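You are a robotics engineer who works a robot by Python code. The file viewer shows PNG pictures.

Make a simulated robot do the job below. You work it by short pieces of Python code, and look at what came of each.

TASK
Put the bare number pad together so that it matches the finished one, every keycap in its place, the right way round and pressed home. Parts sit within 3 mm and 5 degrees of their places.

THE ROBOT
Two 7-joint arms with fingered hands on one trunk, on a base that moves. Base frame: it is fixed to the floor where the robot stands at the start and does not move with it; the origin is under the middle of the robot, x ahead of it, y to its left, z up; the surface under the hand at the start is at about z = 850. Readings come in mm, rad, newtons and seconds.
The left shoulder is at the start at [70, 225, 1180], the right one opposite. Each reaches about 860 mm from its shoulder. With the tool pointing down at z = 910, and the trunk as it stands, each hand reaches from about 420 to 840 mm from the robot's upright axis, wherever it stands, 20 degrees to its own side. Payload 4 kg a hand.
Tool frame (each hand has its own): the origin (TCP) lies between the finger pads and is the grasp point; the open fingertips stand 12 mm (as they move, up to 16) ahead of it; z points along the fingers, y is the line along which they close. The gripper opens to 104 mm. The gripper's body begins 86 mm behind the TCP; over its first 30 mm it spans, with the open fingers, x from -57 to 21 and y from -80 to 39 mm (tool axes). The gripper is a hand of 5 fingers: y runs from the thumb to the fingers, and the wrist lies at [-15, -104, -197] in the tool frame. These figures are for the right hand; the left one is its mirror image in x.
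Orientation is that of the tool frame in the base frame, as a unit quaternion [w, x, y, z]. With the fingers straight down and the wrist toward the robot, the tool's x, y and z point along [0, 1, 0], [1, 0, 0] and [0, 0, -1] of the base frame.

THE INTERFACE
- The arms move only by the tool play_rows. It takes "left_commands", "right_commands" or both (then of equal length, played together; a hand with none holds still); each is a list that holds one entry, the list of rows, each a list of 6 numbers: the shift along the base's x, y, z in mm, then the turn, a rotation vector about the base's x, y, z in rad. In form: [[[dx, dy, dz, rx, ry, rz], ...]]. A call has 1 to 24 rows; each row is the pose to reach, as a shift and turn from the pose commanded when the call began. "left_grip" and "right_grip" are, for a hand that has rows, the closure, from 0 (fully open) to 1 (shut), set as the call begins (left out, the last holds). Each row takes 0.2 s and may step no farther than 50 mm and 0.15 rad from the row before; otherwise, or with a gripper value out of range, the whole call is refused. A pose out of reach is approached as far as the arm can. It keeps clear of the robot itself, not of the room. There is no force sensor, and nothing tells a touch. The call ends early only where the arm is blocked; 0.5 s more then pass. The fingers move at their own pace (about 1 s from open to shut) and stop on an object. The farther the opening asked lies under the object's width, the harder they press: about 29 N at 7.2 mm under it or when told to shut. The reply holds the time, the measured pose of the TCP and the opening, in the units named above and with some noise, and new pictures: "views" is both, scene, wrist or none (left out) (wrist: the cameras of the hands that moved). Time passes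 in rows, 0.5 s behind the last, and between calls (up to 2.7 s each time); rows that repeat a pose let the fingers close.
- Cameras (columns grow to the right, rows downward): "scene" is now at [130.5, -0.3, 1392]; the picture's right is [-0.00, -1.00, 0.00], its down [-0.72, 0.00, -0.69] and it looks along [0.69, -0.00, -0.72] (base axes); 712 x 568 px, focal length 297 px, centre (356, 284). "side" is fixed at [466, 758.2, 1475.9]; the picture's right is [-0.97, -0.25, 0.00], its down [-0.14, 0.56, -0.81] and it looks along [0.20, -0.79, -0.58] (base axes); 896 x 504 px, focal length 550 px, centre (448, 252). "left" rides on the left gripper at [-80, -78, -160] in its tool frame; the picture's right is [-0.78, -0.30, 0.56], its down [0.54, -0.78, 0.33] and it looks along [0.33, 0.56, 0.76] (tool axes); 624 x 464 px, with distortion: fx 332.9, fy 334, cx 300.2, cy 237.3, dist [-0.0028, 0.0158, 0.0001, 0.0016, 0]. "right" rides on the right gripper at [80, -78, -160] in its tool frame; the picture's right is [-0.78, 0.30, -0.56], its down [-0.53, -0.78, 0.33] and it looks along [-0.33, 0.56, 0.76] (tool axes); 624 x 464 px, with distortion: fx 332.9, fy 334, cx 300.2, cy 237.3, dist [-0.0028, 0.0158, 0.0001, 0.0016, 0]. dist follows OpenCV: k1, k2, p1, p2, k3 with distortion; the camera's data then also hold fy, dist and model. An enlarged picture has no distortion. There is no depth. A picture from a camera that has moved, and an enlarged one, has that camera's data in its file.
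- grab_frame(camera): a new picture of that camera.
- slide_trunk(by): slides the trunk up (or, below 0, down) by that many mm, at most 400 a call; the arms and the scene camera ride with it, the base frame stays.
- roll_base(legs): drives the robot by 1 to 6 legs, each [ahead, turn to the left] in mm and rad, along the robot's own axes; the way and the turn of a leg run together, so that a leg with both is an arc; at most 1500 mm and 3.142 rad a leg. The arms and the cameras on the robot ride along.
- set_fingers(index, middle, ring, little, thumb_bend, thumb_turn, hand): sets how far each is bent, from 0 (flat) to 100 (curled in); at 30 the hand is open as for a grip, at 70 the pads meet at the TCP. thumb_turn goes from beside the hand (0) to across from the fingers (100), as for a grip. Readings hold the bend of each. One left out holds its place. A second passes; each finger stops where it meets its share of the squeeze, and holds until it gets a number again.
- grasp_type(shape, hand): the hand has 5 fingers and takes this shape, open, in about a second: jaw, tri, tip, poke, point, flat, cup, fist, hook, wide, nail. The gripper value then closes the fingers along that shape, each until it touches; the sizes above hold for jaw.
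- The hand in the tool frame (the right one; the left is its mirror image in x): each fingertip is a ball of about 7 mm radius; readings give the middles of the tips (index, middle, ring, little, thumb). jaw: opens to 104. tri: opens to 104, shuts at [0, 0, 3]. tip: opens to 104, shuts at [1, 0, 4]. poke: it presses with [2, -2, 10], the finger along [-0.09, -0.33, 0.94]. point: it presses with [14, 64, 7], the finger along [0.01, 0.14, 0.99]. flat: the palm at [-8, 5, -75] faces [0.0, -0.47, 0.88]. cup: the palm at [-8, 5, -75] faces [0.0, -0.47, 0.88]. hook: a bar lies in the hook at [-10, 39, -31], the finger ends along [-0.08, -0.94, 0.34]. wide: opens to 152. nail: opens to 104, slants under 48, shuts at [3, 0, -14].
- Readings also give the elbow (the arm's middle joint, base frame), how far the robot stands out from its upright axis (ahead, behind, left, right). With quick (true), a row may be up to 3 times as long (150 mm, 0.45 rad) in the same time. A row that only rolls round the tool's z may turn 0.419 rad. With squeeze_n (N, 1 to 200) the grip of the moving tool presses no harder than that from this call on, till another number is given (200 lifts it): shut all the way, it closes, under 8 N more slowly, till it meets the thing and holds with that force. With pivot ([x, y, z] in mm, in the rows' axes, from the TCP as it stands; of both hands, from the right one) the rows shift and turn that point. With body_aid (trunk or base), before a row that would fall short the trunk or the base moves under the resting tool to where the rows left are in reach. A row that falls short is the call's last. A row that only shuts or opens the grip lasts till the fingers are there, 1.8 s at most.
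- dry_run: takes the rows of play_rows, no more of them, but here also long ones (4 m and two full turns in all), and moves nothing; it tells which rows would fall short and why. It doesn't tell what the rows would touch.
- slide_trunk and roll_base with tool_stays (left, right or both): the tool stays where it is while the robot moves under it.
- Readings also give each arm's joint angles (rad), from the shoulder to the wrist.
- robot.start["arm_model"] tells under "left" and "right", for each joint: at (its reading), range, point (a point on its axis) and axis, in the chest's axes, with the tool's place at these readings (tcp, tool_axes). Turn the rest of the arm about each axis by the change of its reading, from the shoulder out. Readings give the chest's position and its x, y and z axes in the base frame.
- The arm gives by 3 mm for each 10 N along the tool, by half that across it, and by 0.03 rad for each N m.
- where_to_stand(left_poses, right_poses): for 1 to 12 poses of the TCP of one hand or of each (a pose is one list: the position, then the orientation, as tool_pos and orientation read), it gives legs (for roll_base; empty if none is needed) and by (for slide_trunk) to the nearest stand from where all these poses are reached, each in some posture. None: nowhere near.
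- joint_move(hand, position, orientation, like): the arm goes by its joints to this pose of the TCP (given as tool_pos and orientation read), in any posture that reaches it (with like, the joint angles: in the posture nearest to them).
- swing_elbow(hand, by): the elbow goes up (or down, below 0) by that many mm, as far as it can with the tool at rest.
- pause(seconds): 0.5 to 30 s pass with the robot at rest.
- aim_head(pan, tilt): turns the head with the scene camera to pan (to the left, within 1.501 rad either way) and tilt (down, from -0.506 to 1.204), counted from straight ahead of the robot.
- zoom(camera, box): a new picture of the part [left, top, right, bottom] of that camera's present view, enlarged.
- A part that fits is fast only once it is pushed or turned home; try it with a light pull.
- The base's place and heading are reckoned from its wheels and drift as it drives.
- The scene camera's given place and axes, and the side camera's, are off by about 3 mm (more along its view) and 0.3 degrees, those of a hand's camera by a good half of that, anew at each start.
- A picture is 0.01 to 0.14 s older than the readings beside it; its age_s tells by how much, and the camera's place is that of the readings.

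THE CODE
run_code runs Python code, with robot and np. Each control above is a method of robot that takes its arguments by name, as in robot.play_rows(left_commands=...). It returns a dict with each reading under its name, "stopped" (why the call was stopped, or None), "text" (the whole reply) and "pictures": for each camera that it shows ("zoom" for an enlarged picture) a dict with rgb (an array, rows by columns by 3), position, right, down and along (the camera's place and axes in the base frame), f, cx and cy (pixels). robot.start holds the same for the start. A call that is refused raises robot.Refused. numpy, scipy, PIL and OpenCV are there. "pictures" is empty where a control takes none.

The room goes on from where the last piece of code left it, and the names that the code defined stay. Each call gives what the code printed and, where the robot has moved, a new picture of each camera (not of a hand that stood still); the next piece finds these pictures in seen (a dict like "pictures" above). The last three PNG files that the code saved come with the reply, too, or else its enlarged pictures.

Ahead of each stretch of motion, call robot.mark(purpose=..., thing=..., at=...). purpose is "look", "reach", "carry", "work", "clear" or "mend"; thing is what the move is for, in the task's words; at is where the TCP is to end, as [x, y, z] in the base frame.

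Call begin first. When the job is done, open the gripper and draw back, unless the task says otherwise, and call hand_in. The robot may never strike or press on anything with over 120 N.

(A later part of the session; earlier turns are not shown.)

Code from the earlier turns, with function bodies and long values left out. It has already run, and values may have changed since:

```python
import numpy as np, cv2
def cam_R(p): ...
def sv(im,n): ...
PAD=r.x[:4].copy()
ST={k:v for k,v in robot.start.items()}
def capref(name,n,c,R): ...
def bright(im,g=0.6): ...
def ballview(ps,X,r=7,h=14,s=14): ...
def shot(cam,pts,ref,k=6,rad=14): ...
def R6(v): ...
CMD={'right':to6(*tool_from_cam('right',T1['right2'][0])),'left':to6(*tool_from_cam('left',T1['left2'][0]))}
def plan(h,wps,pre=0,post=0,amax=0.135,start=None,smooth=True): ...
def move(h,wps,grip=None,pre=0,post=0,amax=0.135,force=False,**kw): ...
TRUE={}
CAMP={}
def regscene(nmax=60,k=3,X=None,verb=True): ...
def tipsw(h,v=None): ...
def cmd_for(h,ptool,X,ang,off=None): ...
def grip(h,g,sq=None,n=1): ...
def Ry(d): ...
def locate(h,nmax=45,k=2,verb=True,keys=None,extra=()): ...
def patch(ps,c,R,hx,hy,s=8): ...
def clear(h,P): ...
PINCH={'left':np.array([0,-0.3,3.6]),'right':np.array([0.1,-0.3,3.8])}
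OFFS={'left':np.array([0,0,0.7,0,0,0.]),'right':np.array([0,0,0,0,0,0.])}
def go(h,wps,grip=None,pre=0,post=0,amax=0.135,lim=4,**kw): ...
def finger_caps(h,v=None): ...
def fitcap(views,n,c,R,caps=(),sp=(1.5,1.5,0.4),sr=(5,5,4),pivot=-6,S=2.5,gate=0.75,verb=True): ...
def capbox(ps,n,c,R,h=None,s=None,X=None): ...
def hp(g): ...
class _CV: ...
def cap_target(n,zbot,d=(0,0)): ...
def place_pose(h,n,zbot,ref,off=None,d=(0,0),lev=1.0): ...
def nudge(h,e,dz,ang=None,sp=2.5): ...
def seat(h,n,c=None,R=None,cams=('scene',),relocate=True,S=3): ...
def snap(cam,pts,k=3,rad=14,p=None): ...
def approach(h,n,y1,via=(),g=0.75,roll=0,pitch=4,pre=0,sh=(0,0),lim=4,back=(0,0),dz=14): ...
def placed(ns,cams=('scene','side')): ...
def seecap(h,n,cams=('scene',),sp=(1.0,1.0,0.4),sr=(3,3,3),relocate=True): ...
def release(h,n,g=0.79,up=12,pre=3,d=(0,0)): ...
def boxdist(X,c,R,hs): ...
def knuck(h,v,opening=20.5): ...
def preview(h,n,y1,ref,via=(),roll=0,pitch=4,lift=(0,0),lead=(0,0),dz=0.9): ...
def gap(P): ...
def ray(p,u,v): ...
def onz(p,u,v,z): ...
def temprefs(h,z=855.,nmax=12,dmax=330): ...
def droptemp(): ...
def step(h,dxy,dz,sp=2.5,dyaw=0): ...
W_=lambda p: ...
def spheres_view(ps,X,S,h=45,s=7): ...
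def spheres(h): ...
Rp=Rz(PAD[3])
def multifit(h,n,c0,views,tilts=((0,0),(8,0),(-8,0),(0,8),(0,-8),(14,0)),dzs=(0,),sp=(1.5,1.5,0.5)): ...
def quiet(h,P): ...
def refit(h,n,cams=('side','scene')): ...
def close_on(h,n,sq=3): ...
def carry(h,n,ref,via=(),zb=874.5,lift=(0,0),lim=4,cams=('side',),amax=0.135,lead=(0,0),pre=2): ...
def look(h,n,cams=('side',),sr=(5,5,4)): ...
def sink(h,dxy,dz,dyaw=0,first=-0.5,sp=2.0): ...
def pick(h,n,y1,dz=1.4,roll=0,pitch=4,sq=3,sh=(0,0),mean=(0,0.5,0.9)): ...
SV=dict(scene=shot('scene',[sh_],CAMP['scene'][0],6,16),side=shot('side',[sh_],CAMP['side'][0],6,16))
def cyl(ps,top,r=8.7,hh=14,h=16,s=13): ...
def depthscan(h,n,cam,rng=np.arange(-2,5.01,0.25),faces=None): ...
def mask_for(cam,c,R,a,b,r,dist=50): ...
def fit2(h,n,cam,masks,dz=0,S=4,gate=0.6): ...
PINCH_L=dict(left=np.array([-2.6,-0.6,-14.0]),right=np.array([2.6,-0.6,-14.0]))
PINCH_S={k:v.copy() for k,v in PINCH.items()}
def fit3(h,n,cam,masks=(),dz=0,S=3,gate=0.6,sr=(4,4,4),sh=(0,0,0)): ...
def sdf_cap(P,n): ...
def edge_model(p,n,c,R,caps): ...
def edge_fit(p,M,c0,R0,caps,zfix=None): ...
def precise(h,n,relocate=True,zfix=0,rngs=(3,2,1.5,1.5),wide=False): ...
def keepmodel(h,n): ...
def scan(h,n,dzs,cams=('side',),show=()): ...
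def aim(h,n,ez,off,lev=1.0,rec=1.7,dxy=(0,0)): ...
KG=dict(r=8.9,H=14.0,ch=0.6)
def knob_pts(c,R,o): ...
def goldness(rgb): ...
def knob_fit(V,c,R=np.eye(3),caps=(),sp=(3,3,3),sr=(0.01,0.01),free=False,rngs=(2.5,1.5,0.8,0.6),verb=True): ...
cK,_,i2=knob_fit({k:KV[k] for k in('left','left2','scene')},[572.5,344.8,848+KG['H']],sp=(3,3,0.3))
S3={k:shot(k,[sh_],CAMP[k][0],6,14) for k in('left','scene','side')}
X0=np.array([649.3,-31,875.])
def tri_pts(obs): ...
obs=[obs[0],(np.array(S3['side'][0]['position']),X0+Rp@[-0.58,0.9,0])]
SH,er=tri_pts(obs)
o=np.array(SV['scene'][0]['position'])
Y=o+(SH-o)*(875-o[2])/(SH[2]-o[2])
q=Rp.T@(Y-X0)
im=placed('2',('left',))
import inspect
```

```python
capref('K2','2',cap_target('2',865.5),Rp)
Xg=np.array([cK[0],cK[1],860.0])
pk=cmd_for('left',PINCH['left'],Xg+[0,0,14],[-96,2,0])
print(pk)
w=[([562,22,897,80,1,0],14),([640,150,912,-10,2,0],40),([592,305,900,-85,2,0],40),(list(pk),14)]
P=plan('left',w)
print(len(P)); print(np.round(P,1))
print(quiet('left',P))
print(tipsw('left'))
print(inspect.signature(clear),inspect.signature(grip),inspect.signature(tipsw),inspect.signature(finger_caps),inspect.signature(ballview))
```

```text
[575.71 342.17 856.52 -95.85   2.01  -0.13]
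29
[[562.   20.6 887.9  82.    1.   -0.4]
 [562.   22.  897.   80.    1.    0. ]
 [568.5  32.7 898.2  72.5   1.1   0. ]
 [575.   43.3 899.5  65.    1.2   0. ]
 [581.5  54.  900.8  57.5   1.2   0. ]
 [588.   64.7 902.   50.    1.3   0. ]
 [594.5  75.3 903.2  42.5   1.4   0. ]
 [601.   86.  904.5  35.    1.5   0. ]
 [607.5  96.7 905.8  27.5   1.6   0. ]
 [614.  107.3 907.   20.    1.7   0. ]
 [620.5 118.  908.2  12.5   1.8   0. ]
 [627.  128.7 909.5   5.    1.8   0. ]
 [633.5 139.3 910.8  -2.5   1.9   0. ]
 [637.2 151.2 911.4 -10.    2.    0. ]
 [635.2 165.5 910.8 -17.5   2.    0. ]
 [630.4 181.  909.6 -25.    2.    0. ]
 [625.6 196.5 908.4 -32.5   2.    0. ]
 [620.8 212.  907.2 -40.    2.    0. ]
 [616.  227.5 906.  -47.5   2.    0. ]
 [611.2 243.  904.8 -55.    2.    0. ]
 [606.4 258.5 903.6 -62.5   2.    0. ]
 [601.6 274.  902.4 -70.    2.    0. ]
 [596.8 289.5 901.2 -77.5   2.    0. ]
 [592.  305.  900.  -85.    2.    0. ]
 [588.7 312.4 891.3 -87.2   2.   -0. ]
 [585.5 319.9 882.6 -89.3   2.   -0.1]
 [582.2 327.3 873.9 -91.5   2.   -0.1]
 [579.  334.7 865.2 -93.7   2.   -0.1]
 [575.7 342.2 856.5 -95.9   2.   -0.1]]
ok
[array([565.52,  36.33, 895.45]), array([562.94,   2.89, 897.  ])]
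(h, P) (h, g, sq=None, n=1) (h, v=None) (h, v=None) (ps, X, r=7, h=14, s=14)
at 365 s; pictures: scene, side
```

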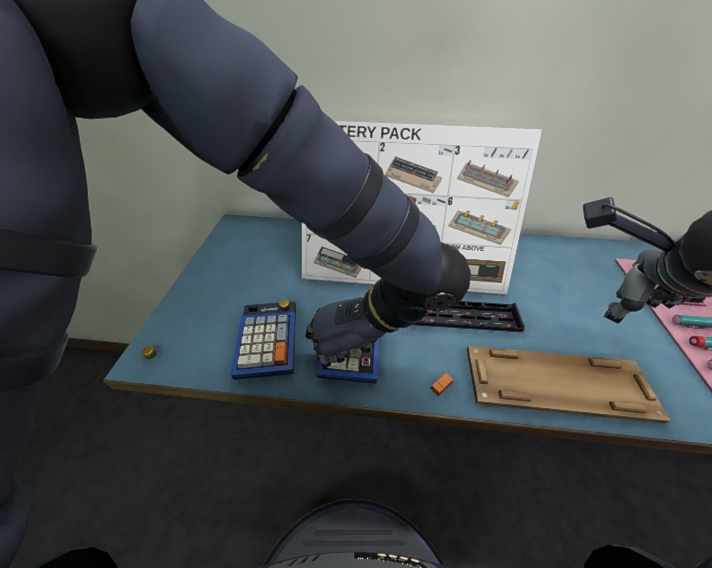

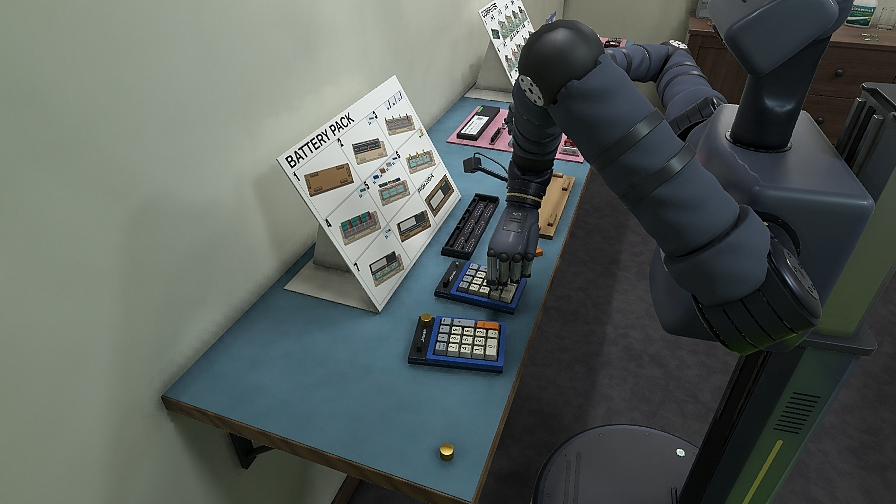

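```python
pk=cmd_for('left',PINCH['left'],Xg+[0,0,14],[-96,2,0],OFFS['left'])
print(pk)
w=[([562,22,897,80,1,0],14),([640,150,912,-10,2,0],40),([592,305,900,-85,2,0],40),(list(pk),14)]
robot.mark(purpose='reach',thing='knob',at=[float(pk[0]),float(pk[1]),float(pk[2]-14)])
r=go('left',w,grip=0.72)
locate('left')
regscene()
print(tipsw('left'))
```

```text
[575.13 342.1  859.07 -96.     2.     0.1 ]
left n 29 cmd [575.13 342.1  859.07 -96.     2.     0.1 ] read-cmd [-3.03  2.2   5.73  0.38 -0.05 -0.  ] w 28.6 tips [-1.9, 21.9, -12.7] [-1.4, -22.4, -15.5] chest z 1086.2
reg n=37 in=36 med=0.04 [ 1.26 -1.35  0.9 ] [ 0.02 -0.06 -0.3 ] out: ['K5']
left true [575.3  341.62 863.73 -95.89   1.86   0.12] true-cmd [ 0.18 -0.48  4.66  0.11 -0.14  0.02]
reg n=60 in=60 med=0.03 [-0.89 -2.19  2.27] [-0.2   0.22 -0.07] out: []
[array([571.18, 320.46, 877.13]), array([576.23, 364.54, 878.49])]
at 372 s; pictures: scene, left, side, 2545_zoom.png, 2547_zoom.png, 2548_zoom.png
```

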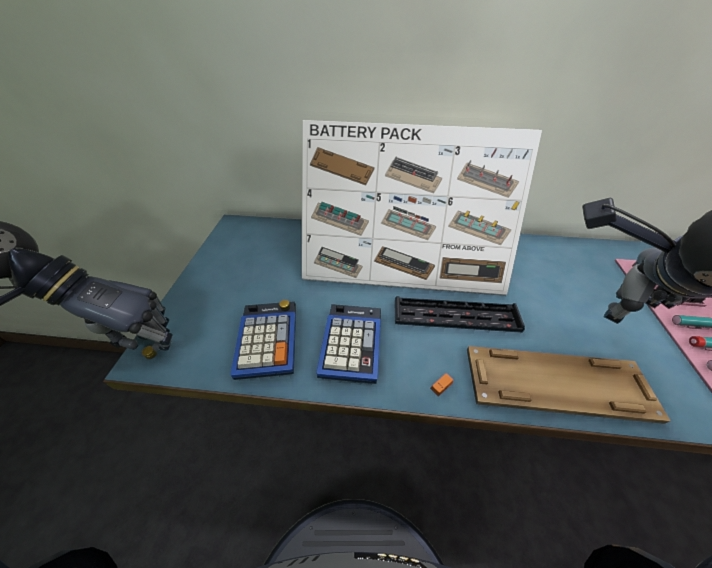

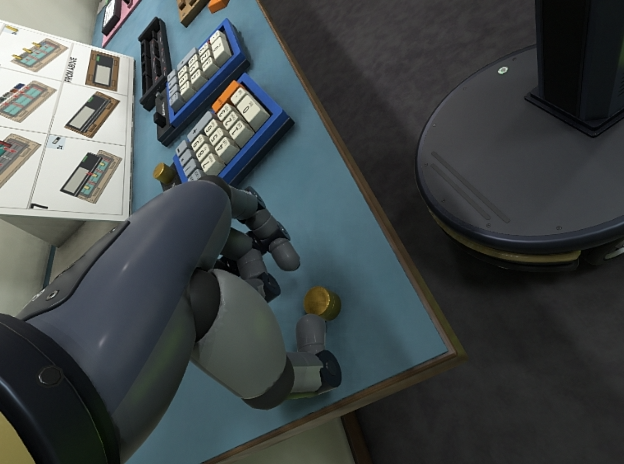

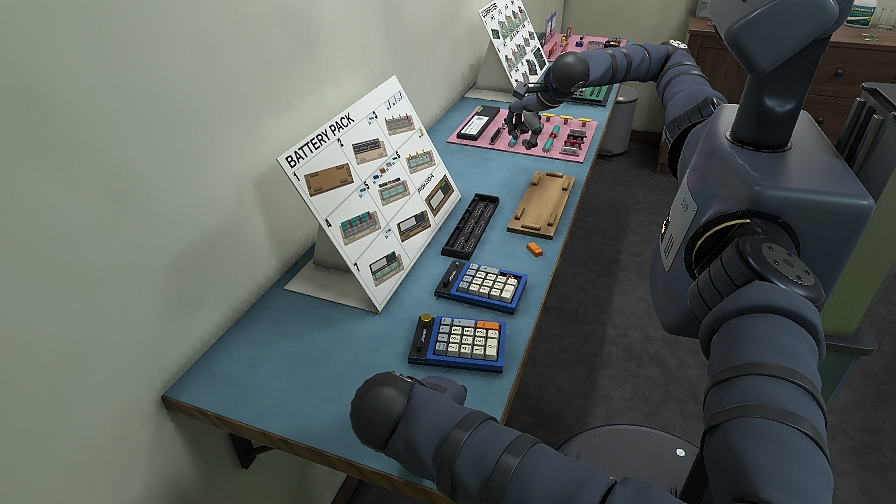

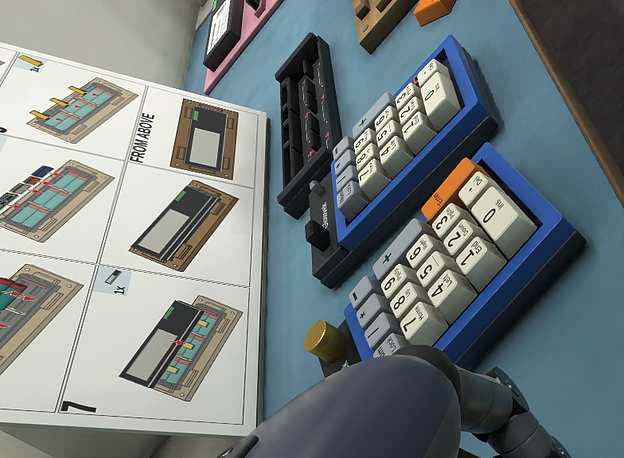

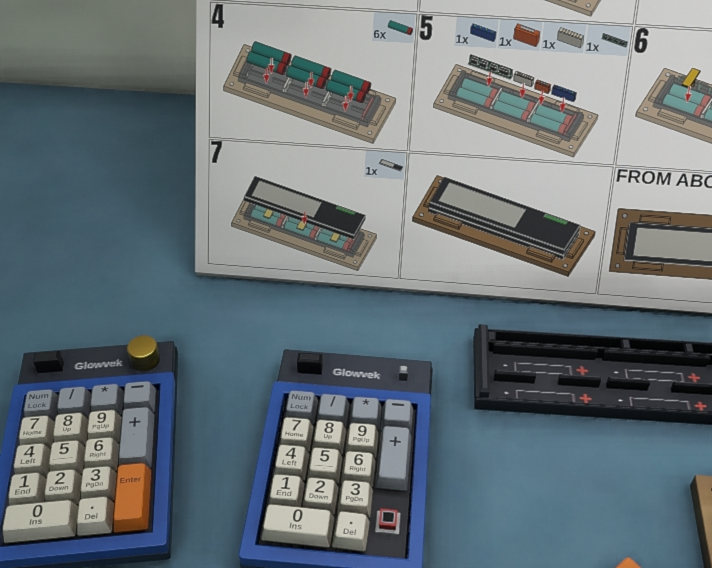

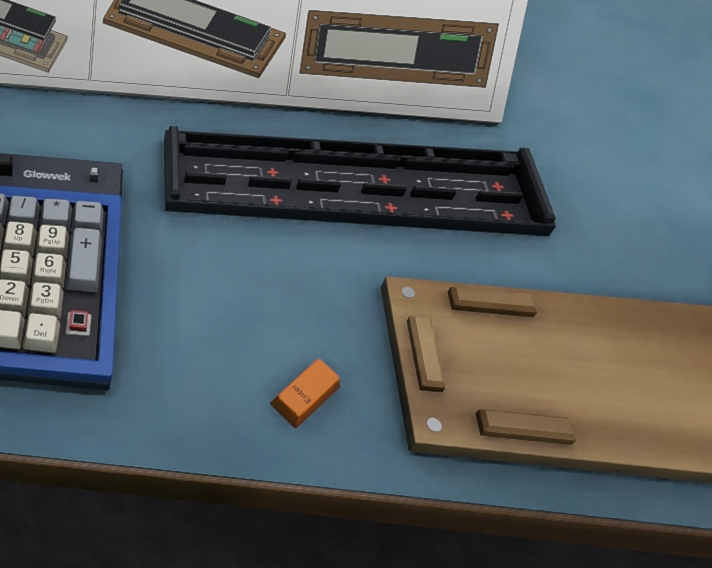

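```python
pts=np.array([cK+[0,0,-7]])
V={c:shot(c,pts,CAMP[c][0],6,20) for c in ('left','scene')}
c,R,img=knob_fit(V,np.array([cK[0],cK[1],863.0]),np.eye(3),finger_caps('left'),(3,3,1),(0.01,0.01))
print(c); sv(img,'z1.png')
```

```text
knob [572.57 345.29 863.46] tilt [-0.  0.] {'r': np.float64(8.7327671819348), 'H': np.float64(14.47352376574339), 'ch': 0.6} [('left', 82, 66), ('scene', 84, 44)]
[572.57 345.29 863.46]
at 372 s; pictures: z1.png
```

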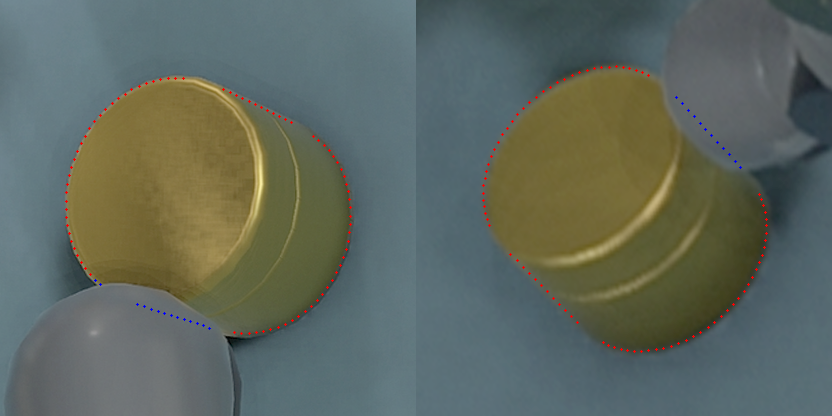

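```python
import cv2
print(type(V['left']), V['left'].keys() if isinstance(V['left'],dict) else len(V['left']))
def proj(p,X):
    d=np.atleast_2d(X)-np.array(p['position'])
    z=d@np.array(p['along'])
    return np.stack([p['cx']+p['f']*(d@np.array(p['right']))/z,p['cy']+p['f']*(d@np.array(p['down']))/z],1)
def rect_top(p,c,R=np.eye(3),half=9,res=0.04):
    n=int(2*half/res); u=(np.arange(n)-n/2+.5)*res
    U,W=np.meshgrid(u,u)
    # picture up = +x, picture left = +y
    X=c+(-W.ravel())[:,None]*R[:,0]+(-U.ravel())[:,None]*R[:,1]
    q=projz(p,X).astype(np.float32)
    return cv2.remap(p['rgb'],q[:,0].reshape(n,n),q[:,1].reshape(n,n),cv2.INTER_CUBIC)
```

```text
<class 'list'> 1
at 372 s; pictures: none, as the robot has not moved
```

```python
v=V['left'][0]
print(type(v))
if isinstance(v,dict): print({k:(np.shape(x) if np.size(x)>6 else x) for k,x in v.items()})
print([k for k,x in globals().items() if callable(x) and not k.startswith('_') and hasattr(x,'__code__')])
```

```text
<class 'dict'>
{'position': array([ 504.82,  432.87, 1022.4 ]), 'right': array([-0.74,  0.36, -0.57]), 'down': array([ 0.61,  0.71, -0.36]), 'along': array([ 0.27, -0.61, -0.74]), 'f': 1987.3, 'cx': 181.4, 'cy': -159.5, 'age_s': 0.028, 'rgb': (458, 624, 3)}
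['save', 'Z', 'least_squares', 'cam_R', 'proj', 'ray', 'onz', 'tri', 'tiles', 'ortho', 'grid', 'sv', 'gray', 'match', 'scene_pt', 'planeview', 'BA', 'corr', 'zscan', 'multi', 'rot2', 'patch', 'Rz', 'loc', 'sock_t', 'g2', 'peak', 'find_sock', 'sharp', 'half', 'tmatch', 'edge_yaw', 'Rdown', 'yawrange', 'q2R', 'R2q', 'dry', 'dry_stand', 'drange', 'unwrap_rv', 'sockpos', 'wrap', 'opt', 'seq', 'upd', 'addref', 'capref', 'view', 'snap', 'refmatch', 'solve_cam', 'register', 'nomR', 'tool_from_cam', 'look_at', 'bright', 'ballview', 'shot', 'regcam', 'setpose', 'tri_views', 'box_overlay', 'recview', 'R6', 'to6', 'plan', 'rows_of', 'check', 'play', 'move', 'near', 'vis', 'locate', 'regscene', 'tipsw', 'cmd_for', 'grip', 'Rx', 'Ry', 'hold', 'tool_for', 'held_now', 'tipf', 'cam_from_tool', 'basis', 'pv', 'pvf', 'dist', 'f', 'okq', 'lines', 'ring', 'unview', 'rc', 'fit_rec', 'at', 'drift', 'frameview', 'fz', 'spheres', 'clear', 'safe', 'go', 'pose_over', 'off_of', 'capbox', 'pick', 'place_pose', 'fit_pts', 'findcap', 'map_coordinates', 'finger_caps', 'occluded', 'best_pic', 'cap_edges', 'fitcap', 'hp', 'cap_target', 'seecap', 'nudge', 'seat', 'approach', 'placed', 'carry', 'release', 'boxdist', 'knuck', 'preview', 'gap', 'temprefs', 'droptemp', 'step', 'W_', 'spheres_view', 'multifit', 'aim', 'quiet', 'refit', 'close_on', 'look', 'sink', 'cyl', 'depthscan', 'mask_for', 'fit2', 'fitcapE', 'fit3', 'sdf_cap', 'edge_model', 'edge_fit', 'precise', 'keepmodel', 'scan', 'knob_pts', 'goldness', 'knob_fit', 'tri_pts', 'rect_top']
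at 372 s; pictures: none, as the robot has not moved
```

```python
import gc,types,dis
print([ (o.__code__.co_filename,o.__code__.co_firstlineno) for o in gc.get_objects() if isinstance(o,types.FunctionType) and o.__name__=='proj'])
def uses(code):
    return 'proj' in code.co_names or any(uses(k) for k in code.co_consts if isinstance(k,types.CodeType))
us=[k for k,x in list(globals().items()) if isinstance(x,types.FunctionType) and uses(x.__code__)]
print(us)
def show(fn):
    def rec(code):
        ins=list(dis.get_instructions(code))
        for i,I in enumerate(ins):
            if I.argval=='proj':
                print('  ',code.co_name,' '.join(str(J.argrepr or J.opname) for J in ins[i:i+16] if J.opname not in('PRECALL','CACHE','PUSH_NULL')))
        for k in code.co_consts:
            if isinstance(k,types.CodeType): rec(k)
    rec(globals()[fn].__code__)
for u in us:
    if u not in('uses','show'): print(u); show(u)
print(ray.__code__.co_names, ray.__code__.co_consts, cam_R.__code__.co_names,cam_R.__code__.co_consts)
```

```text
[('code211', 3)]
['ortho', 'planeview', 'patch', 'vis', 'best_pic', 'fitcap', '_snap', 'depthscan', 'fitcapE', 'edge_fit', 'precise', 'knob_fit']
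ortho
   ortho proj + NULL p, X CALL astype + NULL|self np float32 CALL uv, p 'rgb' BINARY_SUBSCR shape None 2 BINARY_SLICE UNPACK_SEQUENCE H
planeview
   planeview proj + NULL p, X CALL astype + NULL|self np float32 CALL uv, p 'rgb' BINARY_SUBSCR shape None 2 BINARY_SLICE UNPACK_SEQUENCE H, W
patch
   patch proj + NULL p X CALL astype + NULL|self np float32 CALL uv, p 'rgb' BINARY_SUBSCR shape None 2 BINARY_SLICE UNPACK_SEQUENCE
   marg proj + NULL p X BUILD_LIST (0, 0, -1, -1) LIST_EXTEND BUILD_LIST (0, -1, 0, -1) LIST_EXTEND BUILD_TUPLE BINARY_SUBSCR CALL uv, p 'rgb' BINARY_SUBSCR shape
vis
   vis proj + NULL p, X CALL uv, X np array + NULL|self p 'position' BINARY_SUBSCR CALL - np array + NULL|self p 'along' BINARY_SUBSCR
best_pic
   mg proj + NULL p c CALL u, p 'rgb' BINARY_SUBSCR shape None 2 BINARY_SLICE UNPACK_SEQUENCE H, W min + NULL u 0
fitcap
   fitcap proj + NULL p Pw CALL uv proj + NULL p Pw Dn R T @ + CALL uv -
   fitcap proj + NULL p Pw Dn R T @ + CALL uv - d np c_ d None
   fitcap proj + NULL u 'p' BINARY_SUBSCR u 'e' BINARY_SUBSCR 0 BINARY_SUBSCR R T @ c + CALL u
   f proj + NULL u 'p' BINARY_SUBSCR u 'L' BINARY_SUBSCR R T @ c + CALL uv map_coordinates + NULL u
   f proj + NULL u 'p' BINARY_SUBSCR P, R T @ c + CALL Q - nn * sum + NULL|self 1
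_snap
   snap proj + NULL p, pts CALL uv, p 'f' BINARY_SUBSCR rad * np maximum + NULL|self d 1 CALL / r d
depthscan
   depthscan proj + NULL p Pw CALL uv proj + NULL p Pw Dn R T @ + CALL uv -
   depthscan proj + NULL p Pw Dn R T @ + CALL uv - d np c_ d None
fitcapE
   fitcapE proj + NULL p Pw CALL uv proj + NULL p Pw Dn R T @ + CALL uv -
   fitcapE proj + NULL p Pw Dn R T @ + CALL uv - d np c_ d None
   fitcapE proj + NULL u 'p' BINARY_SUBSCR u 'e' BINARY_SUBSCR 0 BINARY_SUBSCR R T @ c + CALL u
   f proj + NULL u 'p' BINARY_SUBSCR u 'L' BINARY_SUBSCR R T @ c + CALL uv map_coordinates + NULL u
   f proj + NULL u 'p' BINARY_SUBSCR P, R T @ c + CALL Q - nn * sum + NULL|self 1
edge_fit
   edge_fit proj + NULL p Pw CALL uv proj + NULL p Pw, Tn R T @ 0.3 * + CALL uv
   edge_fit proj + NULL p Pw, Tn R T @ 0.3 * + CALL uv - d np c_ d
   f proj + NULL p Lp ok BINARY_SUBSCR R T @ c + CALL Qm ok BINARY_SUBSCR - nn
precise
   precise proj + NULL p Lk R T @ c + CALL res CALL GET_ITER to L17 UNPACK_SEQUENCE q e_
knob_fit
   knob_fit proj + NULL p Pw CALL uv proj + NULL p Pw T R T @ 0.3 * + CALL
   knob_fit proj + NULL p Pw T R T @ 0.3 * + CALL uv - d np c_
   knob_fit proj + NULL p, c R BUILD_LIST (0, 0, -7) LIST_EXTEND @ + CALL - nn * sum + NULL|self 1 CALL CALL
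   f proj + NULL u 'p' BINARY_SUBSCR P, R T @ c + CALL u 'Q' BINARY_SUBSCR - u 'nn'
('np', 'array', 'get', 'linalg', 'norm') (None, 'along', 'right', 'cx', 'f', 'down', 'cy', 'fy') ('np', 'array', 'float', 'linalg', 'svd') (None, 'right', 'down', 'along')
at 372 s; pictures: none, as the robot has not moved
```

```python
def proj(p,X):
    d=np.asarray(X,float)-np.array(p['position'],float)
    z=d@np.array(p['along'],float)
    return np.stack([p['cx']+p['f']*(d@np.array(p['right'],float))/z,p['cy']+p.get('fy',p['f'])*(d@np.array(p['down'],float))/z],-1)
projz=proj
c,R,img=knob_fit(V,np.array([cK[0],cK[1],863.0]),np.eye(3),finger_caps('left'),(3,3,1),(0.01,0.01))
cK=c.copy()
# several frames averaged for a cleaner grain
tops=[]
for i in range(6):
    p=shot('left',np.array([cK]),CAMP['left'][0],6,16)[0]
    tops.append(rect_top(p,cK).astype(float))
T=np.mean(tops,0)
def grain(T,res=0.04,rad=7.2,mask=None):
    g=T.mean(2); n=len(g)
    hp_=cv2.GaussianBlur(g,(0,0),1.0)/cv2.GaussianBlur(g,(0,0),12)-1
    yy,xx=np.mgrid[:n,:n]; rr=np.hypot(xx-n/2,yy-n/2)*res
    wv=np.clip((rad-rr)/2,0,1)
    if mask is not None: wv=wv*mask
    F=np.abs(np.fft.fftshift(np.fft.fft2(hp_*wv,(1024,1024))))
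    return hp_*wv,F
gold=cv2.GaussianBlur(((T[...,0]-T[...,2])>30).astype(np.float32),(0,0),10); gold=np.clip((gold-0.9)*10,0,1)
hpim,F=grain(T,mask=gold)
a=np.clip(128+hpim*2500,0,255).astype(np.uint8)
Fc=F[512-112:512+113,512-112:512+113]; Fc=cv2.resize(np.clip(Fc/np.percentile(Fc,99.8)*255,0,255).astype(np.uint8),(450,450))
sv(np.hstack([T.astype(np.uint8),np.dstack([a]*3),np.dstack([Fc]*3)]),'z1.png')
```

```text
knob [572.57 345.29 863.46] tilt [-0.  0.] {'r': np.float64(8.732767181890498), 'H': np.float64(14.47352376581206), 'ch': 0.6} [('left', 82, 66), ('scene', 84, 44)]
at 372 s; pictures: z1.png
```

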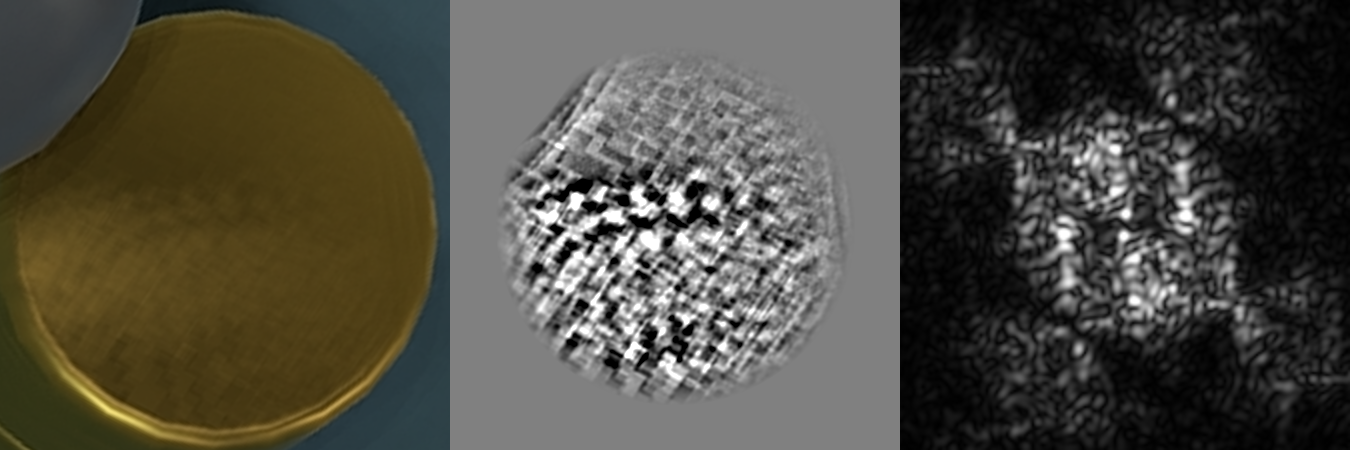

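```python
def facets(ps,c,R=np.eye(3),r0=8.3):
    ph=np.radians(np.arange(0,360,0.5)); rr=np.arange(7.2,9.6,0.02)
    X=c+rr[None,:,None]*(np.cos(ph)[:,None,None]*R[:,0]+np.sin(ph)[:,None,None]*R[:,1])
    out=[]
    for p in ps:
        q=proj(p,X).astype(np.float32)
        out.append(cv2.remap(p['rgb'],q[...,0],q[...,1],cv2.INTER_CUBIC).astype(float))
    return np.mean(out,0),ph,rr
ps=[shot('left',np.array([cK]),CAMP['left'][0],6,16)[0] for i in range(3)]
U,ph,rr=facets(ps,cK)
sv(cv2.resize(U.transpose(1,0,2).astype(np.uint8),(1440,360)),'z1.png')
g=U.mean(2); gh=g-cv2.GaussianBlur(g,(1,0),sigmaX=0.01,sigmaY=20) if False else g-cv2.blur(g,(1,41))
for N in range(12,50,2):
    z=(gh*np.exp(-1j*N*ph)[:,None]).mean(0)
    print(N,round(float(np.sqrt((abs(z)**2).mean())),2),end='; ')
print()
print(ST['left'] if 'left' in ST else ST)
```

```text
[24.8, -6.7, -55.3], [36.4, -7.5, -62.2], [-1.4, -22.4, -15.5]], 'left_joint angles': [1.958, 1.454, -2.08, 1.861, 2.255, -1.281, -1.422], 'left_elbow': [305.9, 553.7, 1100.1], 'right_tool_pos': [588.6, -387.9, 958.5], 'right_orientation': [0.023, 0.923, 0.383, 0.01], 'right_grip_width': 22.3, 'right_shape': 'nail', 'right_bend': [72.0, 93.0, 95.0, 96.0, 50.0, 100.0], 'right_fingertips': [[2.0, 18.3, -13.7], [-8.1, -4.2, -48.5], [-25.4, -7.0, -55.4], [-35.9, -7.6, -62.8], [1.6, -18.8, -14.9]], 'right_joint angles': [2.367, 1.478, -2.133, 2.402, -2.053, 1.737, -1.539], 'right_elbow': [293.5, -552.8, 1114.8], 'trunk travel left (down, up)': [-581.0, 359.0], 'robot x, y, heading': [185.0, -3.1, 0.003], 'stands out': [464.0, 270.0, 616.0, 621.0], 'chest position': [181.9, 1.1, 1086.2], 'chest axes': [[1.0, 0.0025, -0.0001], [-0.0025, 1.0, 0.0], [0.0001, 0.0, 1.0]], 'head pan, tilt': [-0.003, 0.81], 'pictures': {'scene': {'position':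 array([ 130.5,   -0.3, 1392. ]), 'right': array([-0., -1.,  0.]), 'down': array([-0.72,  0.  , -0.69]), 'along': array([ 0.69, -0.  , -0.72]), 'f': 297.2, 'cx': 356.0, 'cy': 284.0, 'age_s': 0.033, 'rgb': array([[[ 41,  39,  40],
        [ 39,  39,  39],
        [ 39,  39,  38],
        ...,
        [159, 159, 149],
        [158, 159, 149],
        [158, 159, 149]],

       [[ 39,  39,  39],
        [ 38,  38,  37],
        [ 38,  38,  37],
        ...,
        [159, 159, 148],
        [159, 160, 148],
        [158, 160, 148]],

       [[ 40,  41,  40],
        [ 39,  39,  39],
        [ 38,  37,  37],
        ...,
        [159, 159, 148],
        [160, 161, 149],
        [159, 161, 149]],

       ...,

       [[ 33,  34,  34],
        [ 34,  35,  35],
        [ 35,  36,  36],
        ...,
        [ 56,  55,  57],
        [ 57,  56,  58],
        [ 56,  55,  58]],

       [[ 33,  34,  35],
        [ 35,  36,  36],
        [ 35,  36,  36],
        ...,
        [ 58,  56,  58],
        [ 57,  55,  57],
        [ 57,  55,  58]],

       [[ 32,  33,  35],
        [ 33,  34,  34],
        [ 33,  34,  34],
        ...,
        [ 59,  58,  59],
        [ 58,  57,  58],
        [ 55,  55,  56]]], shape=(568, 712, 3), dtype=uint8)}, 'right': {'position': array([ 426.9, -199.1, 1338.5]), 'right': array([ 0.29, -0.78,  0.56]), 'down': array([-0.78, -0.53, -0.33]), 'along': array([ 0.56, -0.34, -0.76]), 'f': 332.9, 'cx': 300.2, 'cy': 237.3, 'fy': 334.0, 'dist': array([-0.  ,  0.02,  0.  ,  0.  ,  0.  ]), 'model': 'radial', 'age_s': 0.042, 'rgb': array([[[134, 133, 122],
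        [152, 151, 140],
        [153, 151, 141],
        ...,
        [164, 163, 145],
        [163, 163, 145],
        [163, 165, 147]],

       [[149, 148, 137],
        [155, 153, 142],
        [154, 153, 142],
        ...,
        [165, 163, 146],
        [165, 165, 147],
        [164, 164, 146]],

       [[156, 154, 143],
        [156, 155, 144],
        [155, 154, 143],
        ...,
        [165, 164, 147],
        [164, 164, 146],
        [163, 163, 146]],

       ...,

       [[ 40,  39,  38],
        [ 40,  39,  38],
        [ 41,  39,  38],
        ...,
        [ 73,  64,  35],
        [ 72,  62,  35],
        [ 71,  60,  34]],

       [[ 40,  39,  38],
        [ 40,  39,  38],
        [ 41,  40,  39],
        ...,
        [ 72,  62,  34],
        [ 71,  61,  34],
        [ 69,  59,  34]],

       [[ 40,  38,  38],
        [ 40,  39,  39],
        [ 41,  39,  39],
        ...,
        [ 71,  61,  34],
        [ 69,  60,  33],
        [ 56,  46,  22]]], shape=(464, 624, 3), dtype=uint8)}, 'left': {'position': array([ 390.6,  126.9, 1333.3]), 'right': array([-0.3 , -0.78, -0.55]), 'down': array([-0.78,  0.54, -0.33]), 'along': array([ 0.55,  0.33, -0.76]), 'f': 332.9, 'cx': 300.2, 'cy': 237.3, 'fy': 334.0, 'dist': array([-0.  ,  0.02,  0.  ,  0.  ,  0.  ]), 'model': 'radial', 'age_s': 0.015, 'rgb': array([[[152, 164, 141],
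        [151, 162, 141],
        [152, 161, 141],
        ...,
        [ 86,  88,  84],
        [ 59,  60,  61],
        [ 48,  49,  50]],

       [[151, 163, 140],
        [152, 163, 142],
        [152, 162, 141],
        ...,
        [ 44,  46,  44],
        [ 48,  49,  48],
        [ 66,  66,  65]],

       [[152, 163, 141],
        [152, 163, 141],
        [152, 162, 141],
        ...,
        [ 56,  56,  53],
        [ 86,  85,  80],
        [122, 118, 111]],

       ...,

       [[125, 105,  66],
        [125, 105,  66],
        [128, 108,  70],
        ...,
        [ 51,  56,  62],
        [ 63,  67,  73],
        [ 67,  70,  75]],

       [[125, 104,  66],
        [125, 104,  66],
        [127, 106,  69],
        ...,
        [ 64,  68,  72],
        [ 68,  72,  77],
        [ 66,  70,  73]],

       [[123, 103,  64],
        [123, 103,  64],
        [124, 105,  67],
        ...,
        [ 69,  73,  77],
        [ 67,  71,  74],
        [ 67,  71,  74]]], shape=(464, 624, 3), dtype=uint8)}, 'side': {'position': array([ 466. ,  758.2, 1475.9]), 'right': array([-0.97, -0.25,  0.  ]), 'down': array([-0.14,  0.56, -0.81]), 'along': array([ 0.2 , -0.79, -0.58]), 'f': 550.2, 'cx': 448.0, 'cy': 252.0, 'age_s': 0.032, 'rgb': array([[[134, 143, 125],
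        [133, 144, 125],
        [133, 144, 126],
        ...,
        [138, 140, 123],
        [138, 140, 124],
        [138, 140, 125]],

       [[133, 143, 126],
        [133, 144, 126],
        [132, 143, 125],
        ...,
        [139, 140, 124],
        [138, 140, 124],
        [138, 140, 124]],

       [[134, 144, 127],
        [132, 143, 126],
        [132, 144, 126],
        ...,
        [138, 139, 124],
        [138, 139, 125],
        [139, 140, 125]],

       ...,

       [[113, 123, 106],
        [113, 123, 106],
        [115, 124, 107],
        ...,
        [ 28,  35,  40],
        [ 27,  33,  37],
        [ 28,  35,  38]],

       [[114, 124, 107],
        [115, 124, 107],
        [115, 124, 107],
        ...,
        [ 28,  34,  39],
        [ 28,  35,  38],
        [ 28,  35,  38]],

       [[114, 123, 106],
        [114, 124, 107],
        [114, 124, 107],
        ...,
        [ 28,  34,  38],
        [ 29,  35,  39],
        [ 27,  33,  36]]], shape=(504, 896, 3), dtype=uint8)}}, 'arm_model': {'left': {'at': [1.4769, 0.80425, -0.74316, 2.11307, 1.24704, -2.0101, 1.02678], 'range': [[-1.15192, 2.96706], [-0.40143, 2.56563], [-2.56563, 2.56563], [0.03491, 2.51327], [-2.86234, 2.86234], [-2.00713, 2.00713], [-3.00197, 3.00197]], 'point': [[69.8, 155.0, 0.1], [69.8, 225.0, 0.1], [138.2, 296.3, -6.4], [308.8, 453.4, -7.6], [338.0, 384.1, 60.1], [363.0, 221.0, 191.3], [396.0, 220.9, 147.3]], 'axis': [[0.0, -1.0, 0.0], [0.0936, 0.0, 0.9956], [-0.6906, -0.7203, 0.065], [0.4647, -0.5107, -0.7233], [-0.1183, 0.7737, -0.6224], [-0.6841, -0.5178, -0.5137], [-0.6011, 0.0013, 0.7992]], 'slides': [False, False, False, False, False, False, False], 'tcp': [467.2, 205.7, -6.0], 'tool_axes': [[0.0006, 1.0, -0.0012], [1.0, -0.0006, -0.0009], [-0.0009, -0.0012, -1.0]]}, 'right':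 {'at': [1.43431, 0.94824, -0.70686, 1.95791, -1.91131, 1.88618, -2.37801], 'range': [[-1.15192, 2.96706], [-0.40143, 2.56563], [-2.56563, 2.56563], [0.03491, 2.51327], [-2.86234, 2.86234], [-2.00713, 2.00713], [-3.00197, 3.00197]], 'point': [[69.8, -155.0, 0.1], [69.8, -225.0, 0.1], [127.0, -305.4, -7.8], [273.0, -485.5, -12.4], [324.3, -432.4, 56.8], [400.5, -293.9, 196.2], [433.6, -293.9, 152.2]], 'axis': [[0.0, -1.0, 0.0], [-0.136, 0.0, -0.9907], [0.5778, -0.8123, -0.0793], [-0.5236, -0.4434, 0.7274], [0.3617, 0.6574, 0.6611], [-0.5522, 0.7224, -0.4163], [0.602, 0.0, -0.7985]], 'slides': [False, False, False, False, False, False, False], 'tcp': [505.0, -278.9, -1.1], 'tool_axes': [[0.0001, 1.0, 0.0], [1.0, -0.0001, 0.0002], [0.0002, 0.0, -1.0]]}}, "right joints allow a turn about the tool's z of": [4.887, -1.047], "left joints allow a turn about the tool's z of": [2.269, -3.491], 'left hand out of reach, approached as far as the arm can': "row 5 (row 5: the arm would meet the robot's body; short by 3.0 mm and 0.0 rad)"}
at 372 s; pictures: z1.png
```

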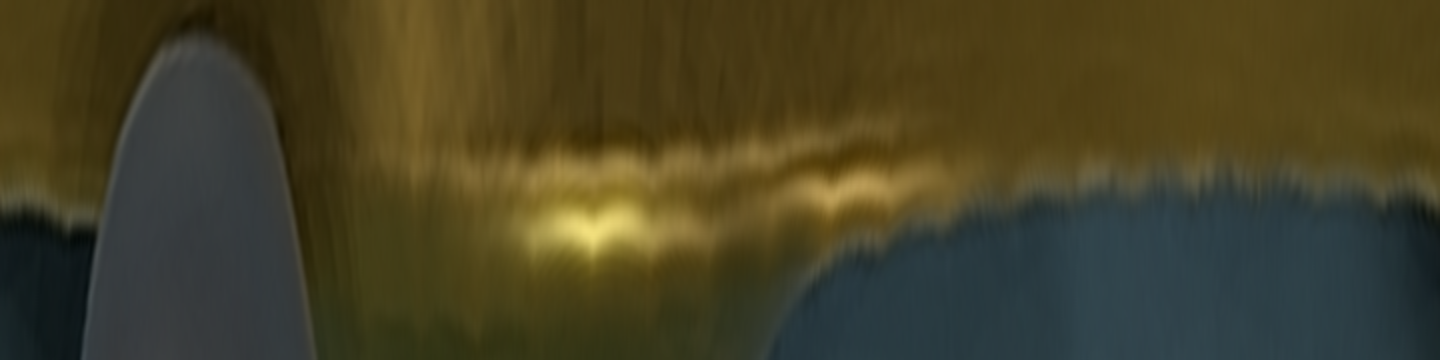

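```python
OFFS['left']=np.array([0.2,-0.2,4.2,0.1,-0.1,0.0])
PK=np.array([-2.85,-0.5,-14.1])
Xg=np.array([cK[0],cK[1],858.2])
pk=cmd_for('left',PK,Xg,[-96,3.5,0],OFFS['left'])
print(pk)
r=move('left',[(list(pk),7)])
locate('left')
print(tipsw('left'), np.mean(tipsw('left'),0)-Xg)
V={c_:shot(c_,np.array([cK+[0,0,-7]]),CAMP[c_][0],6,20) for c_ in ('left','scene')}
c,R,img=knob_fit(V,cK,np.eye(3),finger_caps('left'),(3,3,1),(0.01,0.01))
Rt=R6(TRUE['left']) 
print(Rt if np.shape(Rt)!=(3,3) else Rt.T@(c-TRUE['left'][:3]))
sv(img,'z1.png')
```

```text
[575.07 343.84 839.96 -96.1    3.6    0.  ]
left n 3 cmd [575.07 343.84 839.96 -96.1    3.6   -0.  ] read-cmd [-0.87  1.76  4.44  0.6   0.08 -0.17] w 28.6 tips [-1.9, 21.9, -12.7] [-1.4, -22.4, -15.5] chest z 1086.2
reg n=34 in=32 med=0.04 [ 2.38 -1.29  1.  ] [-0.07 -0.06 -0.29] out: ['K5', 'K-']
left true [576.05 342.5  843.75 -95.88   3.6   -0.24] true-cmd [ 0.98 -1.34  3.79  0.22  0.   -0.24]
[array([572.05, 321.75, 857.81]), array([577.11, 365.85, 857.82])] [ 2.01 -1.49 -0.39]
knob [572.43 345.42 863.62] tilt [-0. -0.] {'r': np.float64(8.732768320093726), 'H': np.float64(14.47355937436129), 'ch': 0.6} [('left', 95, 66), ('scene', 92, 58)]
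[ -3.98  -1.28 -19.98]
at 373 s; pictures: scene, left, side, z1.png
```

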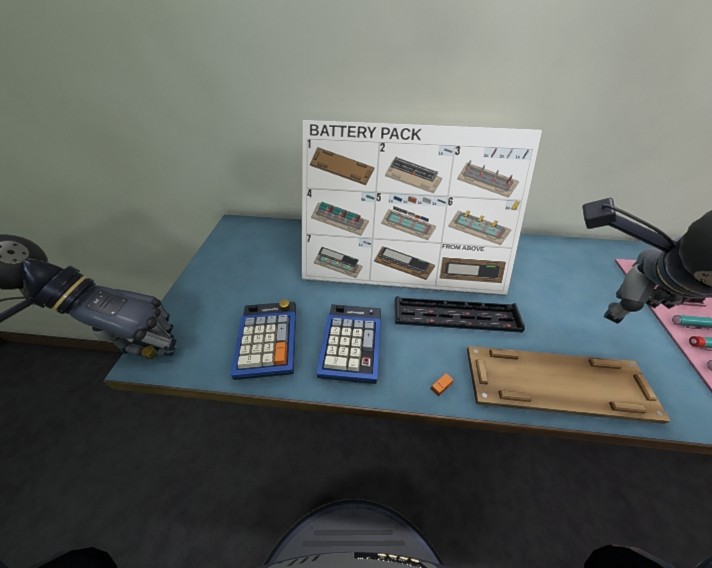

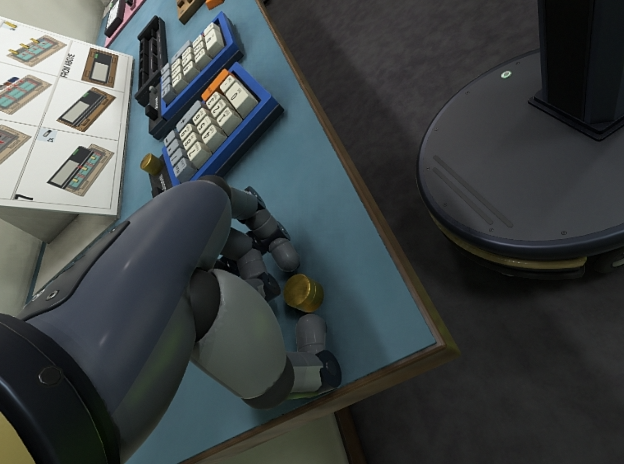

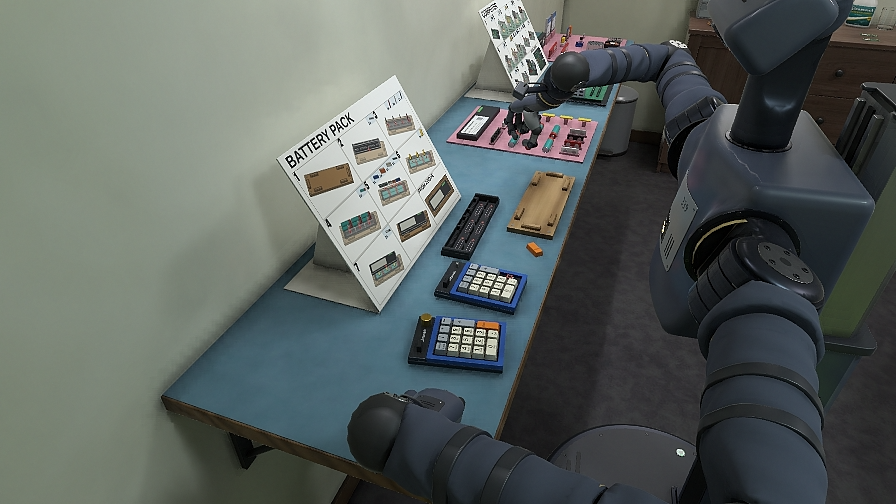

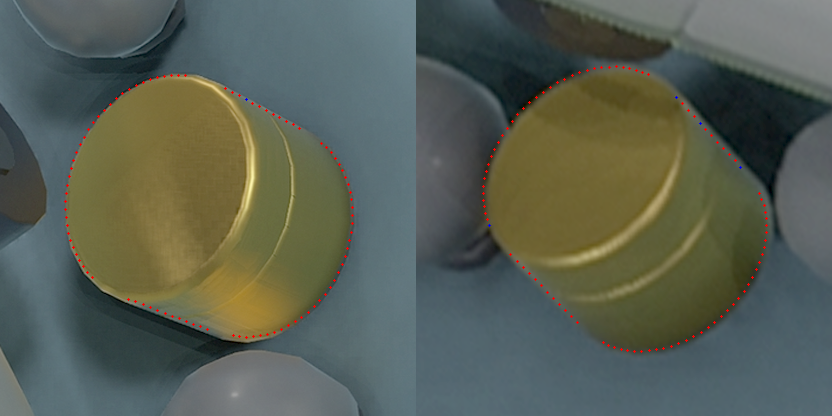

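```python
P0=CMD['left'].copy(); P0[0]-=1.2; P0[1]+=0.9
r=move('left',[(list(P0),5)],grip=1.0,post=3,squeeze_n=4)
locate('left')
def kview(c0,R0=np.eye(3),cams=('left','scene'),sp=(3,3,3),sr=(0.1,0.1)):
    V={c_:shot(c_,np.array([c0+R0@np.array([0,0,-7.])]),CAMP[c_][0],6,20) for c_ in cams}
    c,R,img=knob_fit(V,c0,R0,finger_caps('left'),sp,sr)
    return c,R,img,V
c,R,img,V=kview(cK)
Rt=R6(TRUE['left']); print('tool',Rt.T@(c-TRUE['left'][:3]),'axis',R[:,2])
sv(img,'z1.png')
```

```text
left n 4 cmd [573.87 344.74 839.96 -96.1    3.6   -0.  ] read-cmd [-0.87  3.06  3.54  0.6   0.08 -0.17] w 12.7 tips [-2.8, 13.0, -13.1] [-2.7, -16.2, -15.5] chest z 1086.1
reg n=32 in=31 med=0.03 [ 1.62 -0.91  0.46] [-0.05 -0.09 -0.24] out: ['K5']
left true [575.14 344.14 843.65 -95.87   3.62  -0.16] true-cmd [ 1.27 -0.6   3.69  0.23  0.02 -0.16]
knob [572.1  346.95 863.93] tilt [-0.01  0.02] {'r': np.float64(8.732680548683087), 'H': np.float64(14.473519364214967), 'ch': 0.6} [('left', 72, 52), ('scene', 73, 29)]
tool [ -3.37  -1.2  -20.39] axis [0. 0. 1.]
at 374 s; pictures: scene, left, side, z1.png
```

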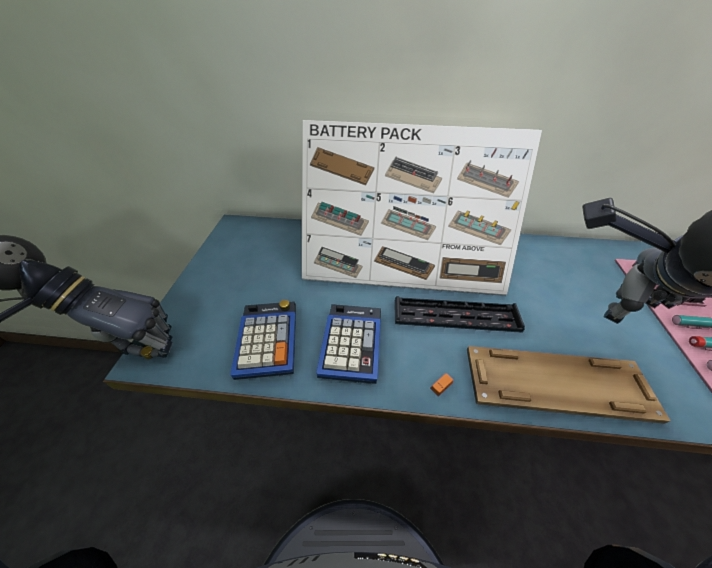

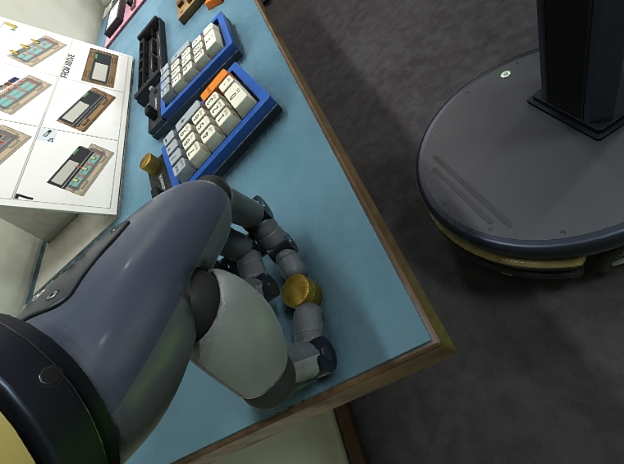

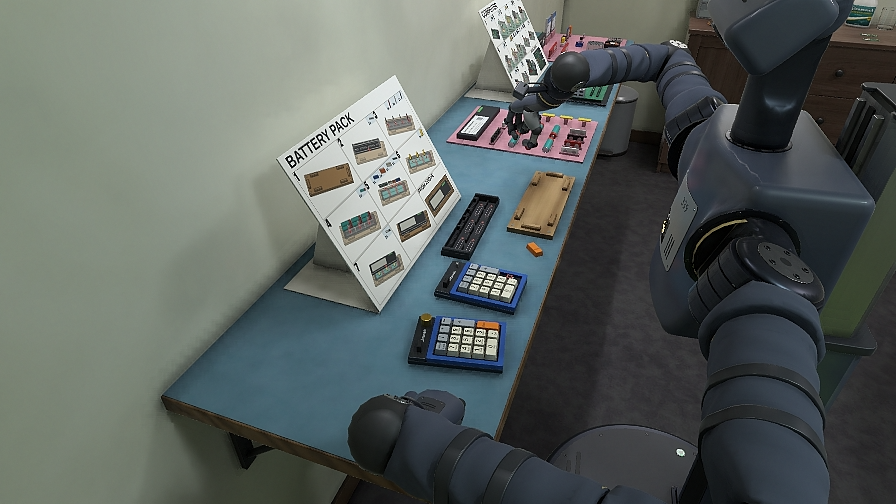

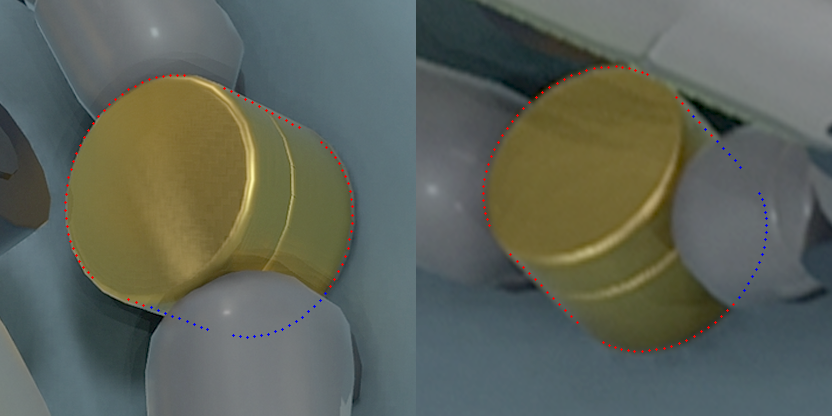

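```python
KT=Rt.T@(c-TRUE['left'][:3]); KR=Rt.T@R
print(KT)
def kcmd(top,yaw,off=None,pitch=3.6,roll=0):
    return cmd_for('left',KT,np.array(top,float),[yaw,pitch,roll],OFFS['left'] if off is None else off)
hov=np.r_[SH[:2],891.0]
for y0 in (-96,):
    pk=kcmd(hov,y0)
    c0=CMD['left']
    w=[([c0[0],c0[1],c0[2]+16,c0[3],c0[4],c0[5]],8),([590,300,892,-96,3.6,0],25),([pk[0]-6,pk[1]+30,890,y0,3.6,0],40),(list(pk),12)]
    P=plan('left',w); print(len(P),quiet('left',P),clear('left',P))
    for ye in (-190,-170,-150,-60,-40,-20,-5):
        w2=w+[(list(kcmd(hov-[0,0,4],y)),20) for y in np.linspace(y0,ye,7)[1:]]
        P2=plan('left',w2); print(ye,len(P2),quiet('left',P2),clear('left',P2))
```

```text
[ -3.37  -1.2  -20.39]
17 ok {'poster': (56, 'pip4', 16), 'wall': (240, 'wrist', 16), 'table': (-22, 'tknuck', 0)}
-190 35 ok {'poster': (26, 'wrist', 32), 'wall': (143, 'wrist', 31), 'table': (-22, 'tknuck', 0)}
-170 29 ok {'poster': (26, 'wrist', 28), 'wall': (144, 'wrist', 28), 'table': (-22, 'tknuck', 0)}
-150 29 ok {'poster': (36, 'wrist', 28), 'wall': (155, 'wrist', 28), 'table': (-22, 'tknuck', 0)}
-60 23 ok {'poster': (51, 'pip4', 20), 'wall': (240, 'mcp4', 19), 'table': (-22, 'tknuck', 0)}
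-40 29 ok {'poster': (51, 'pip4', 21), 'wall': (240, 'mcp4', 20), 'table': (-22, 'tknuck', 0)}
-20 29 ok {'poster': (48, 'dip', 28), 'wall': (240, 'mcp4', 19), 'table': (-22, 'tknuck', 0)}
-5 29 ok {'poster': (47, 'pip', 28), 'wall': (240, 'mcp4', 18), 'table': (-22, 'tknuck', 0)}
at 374 s; pictures: scene, side
```

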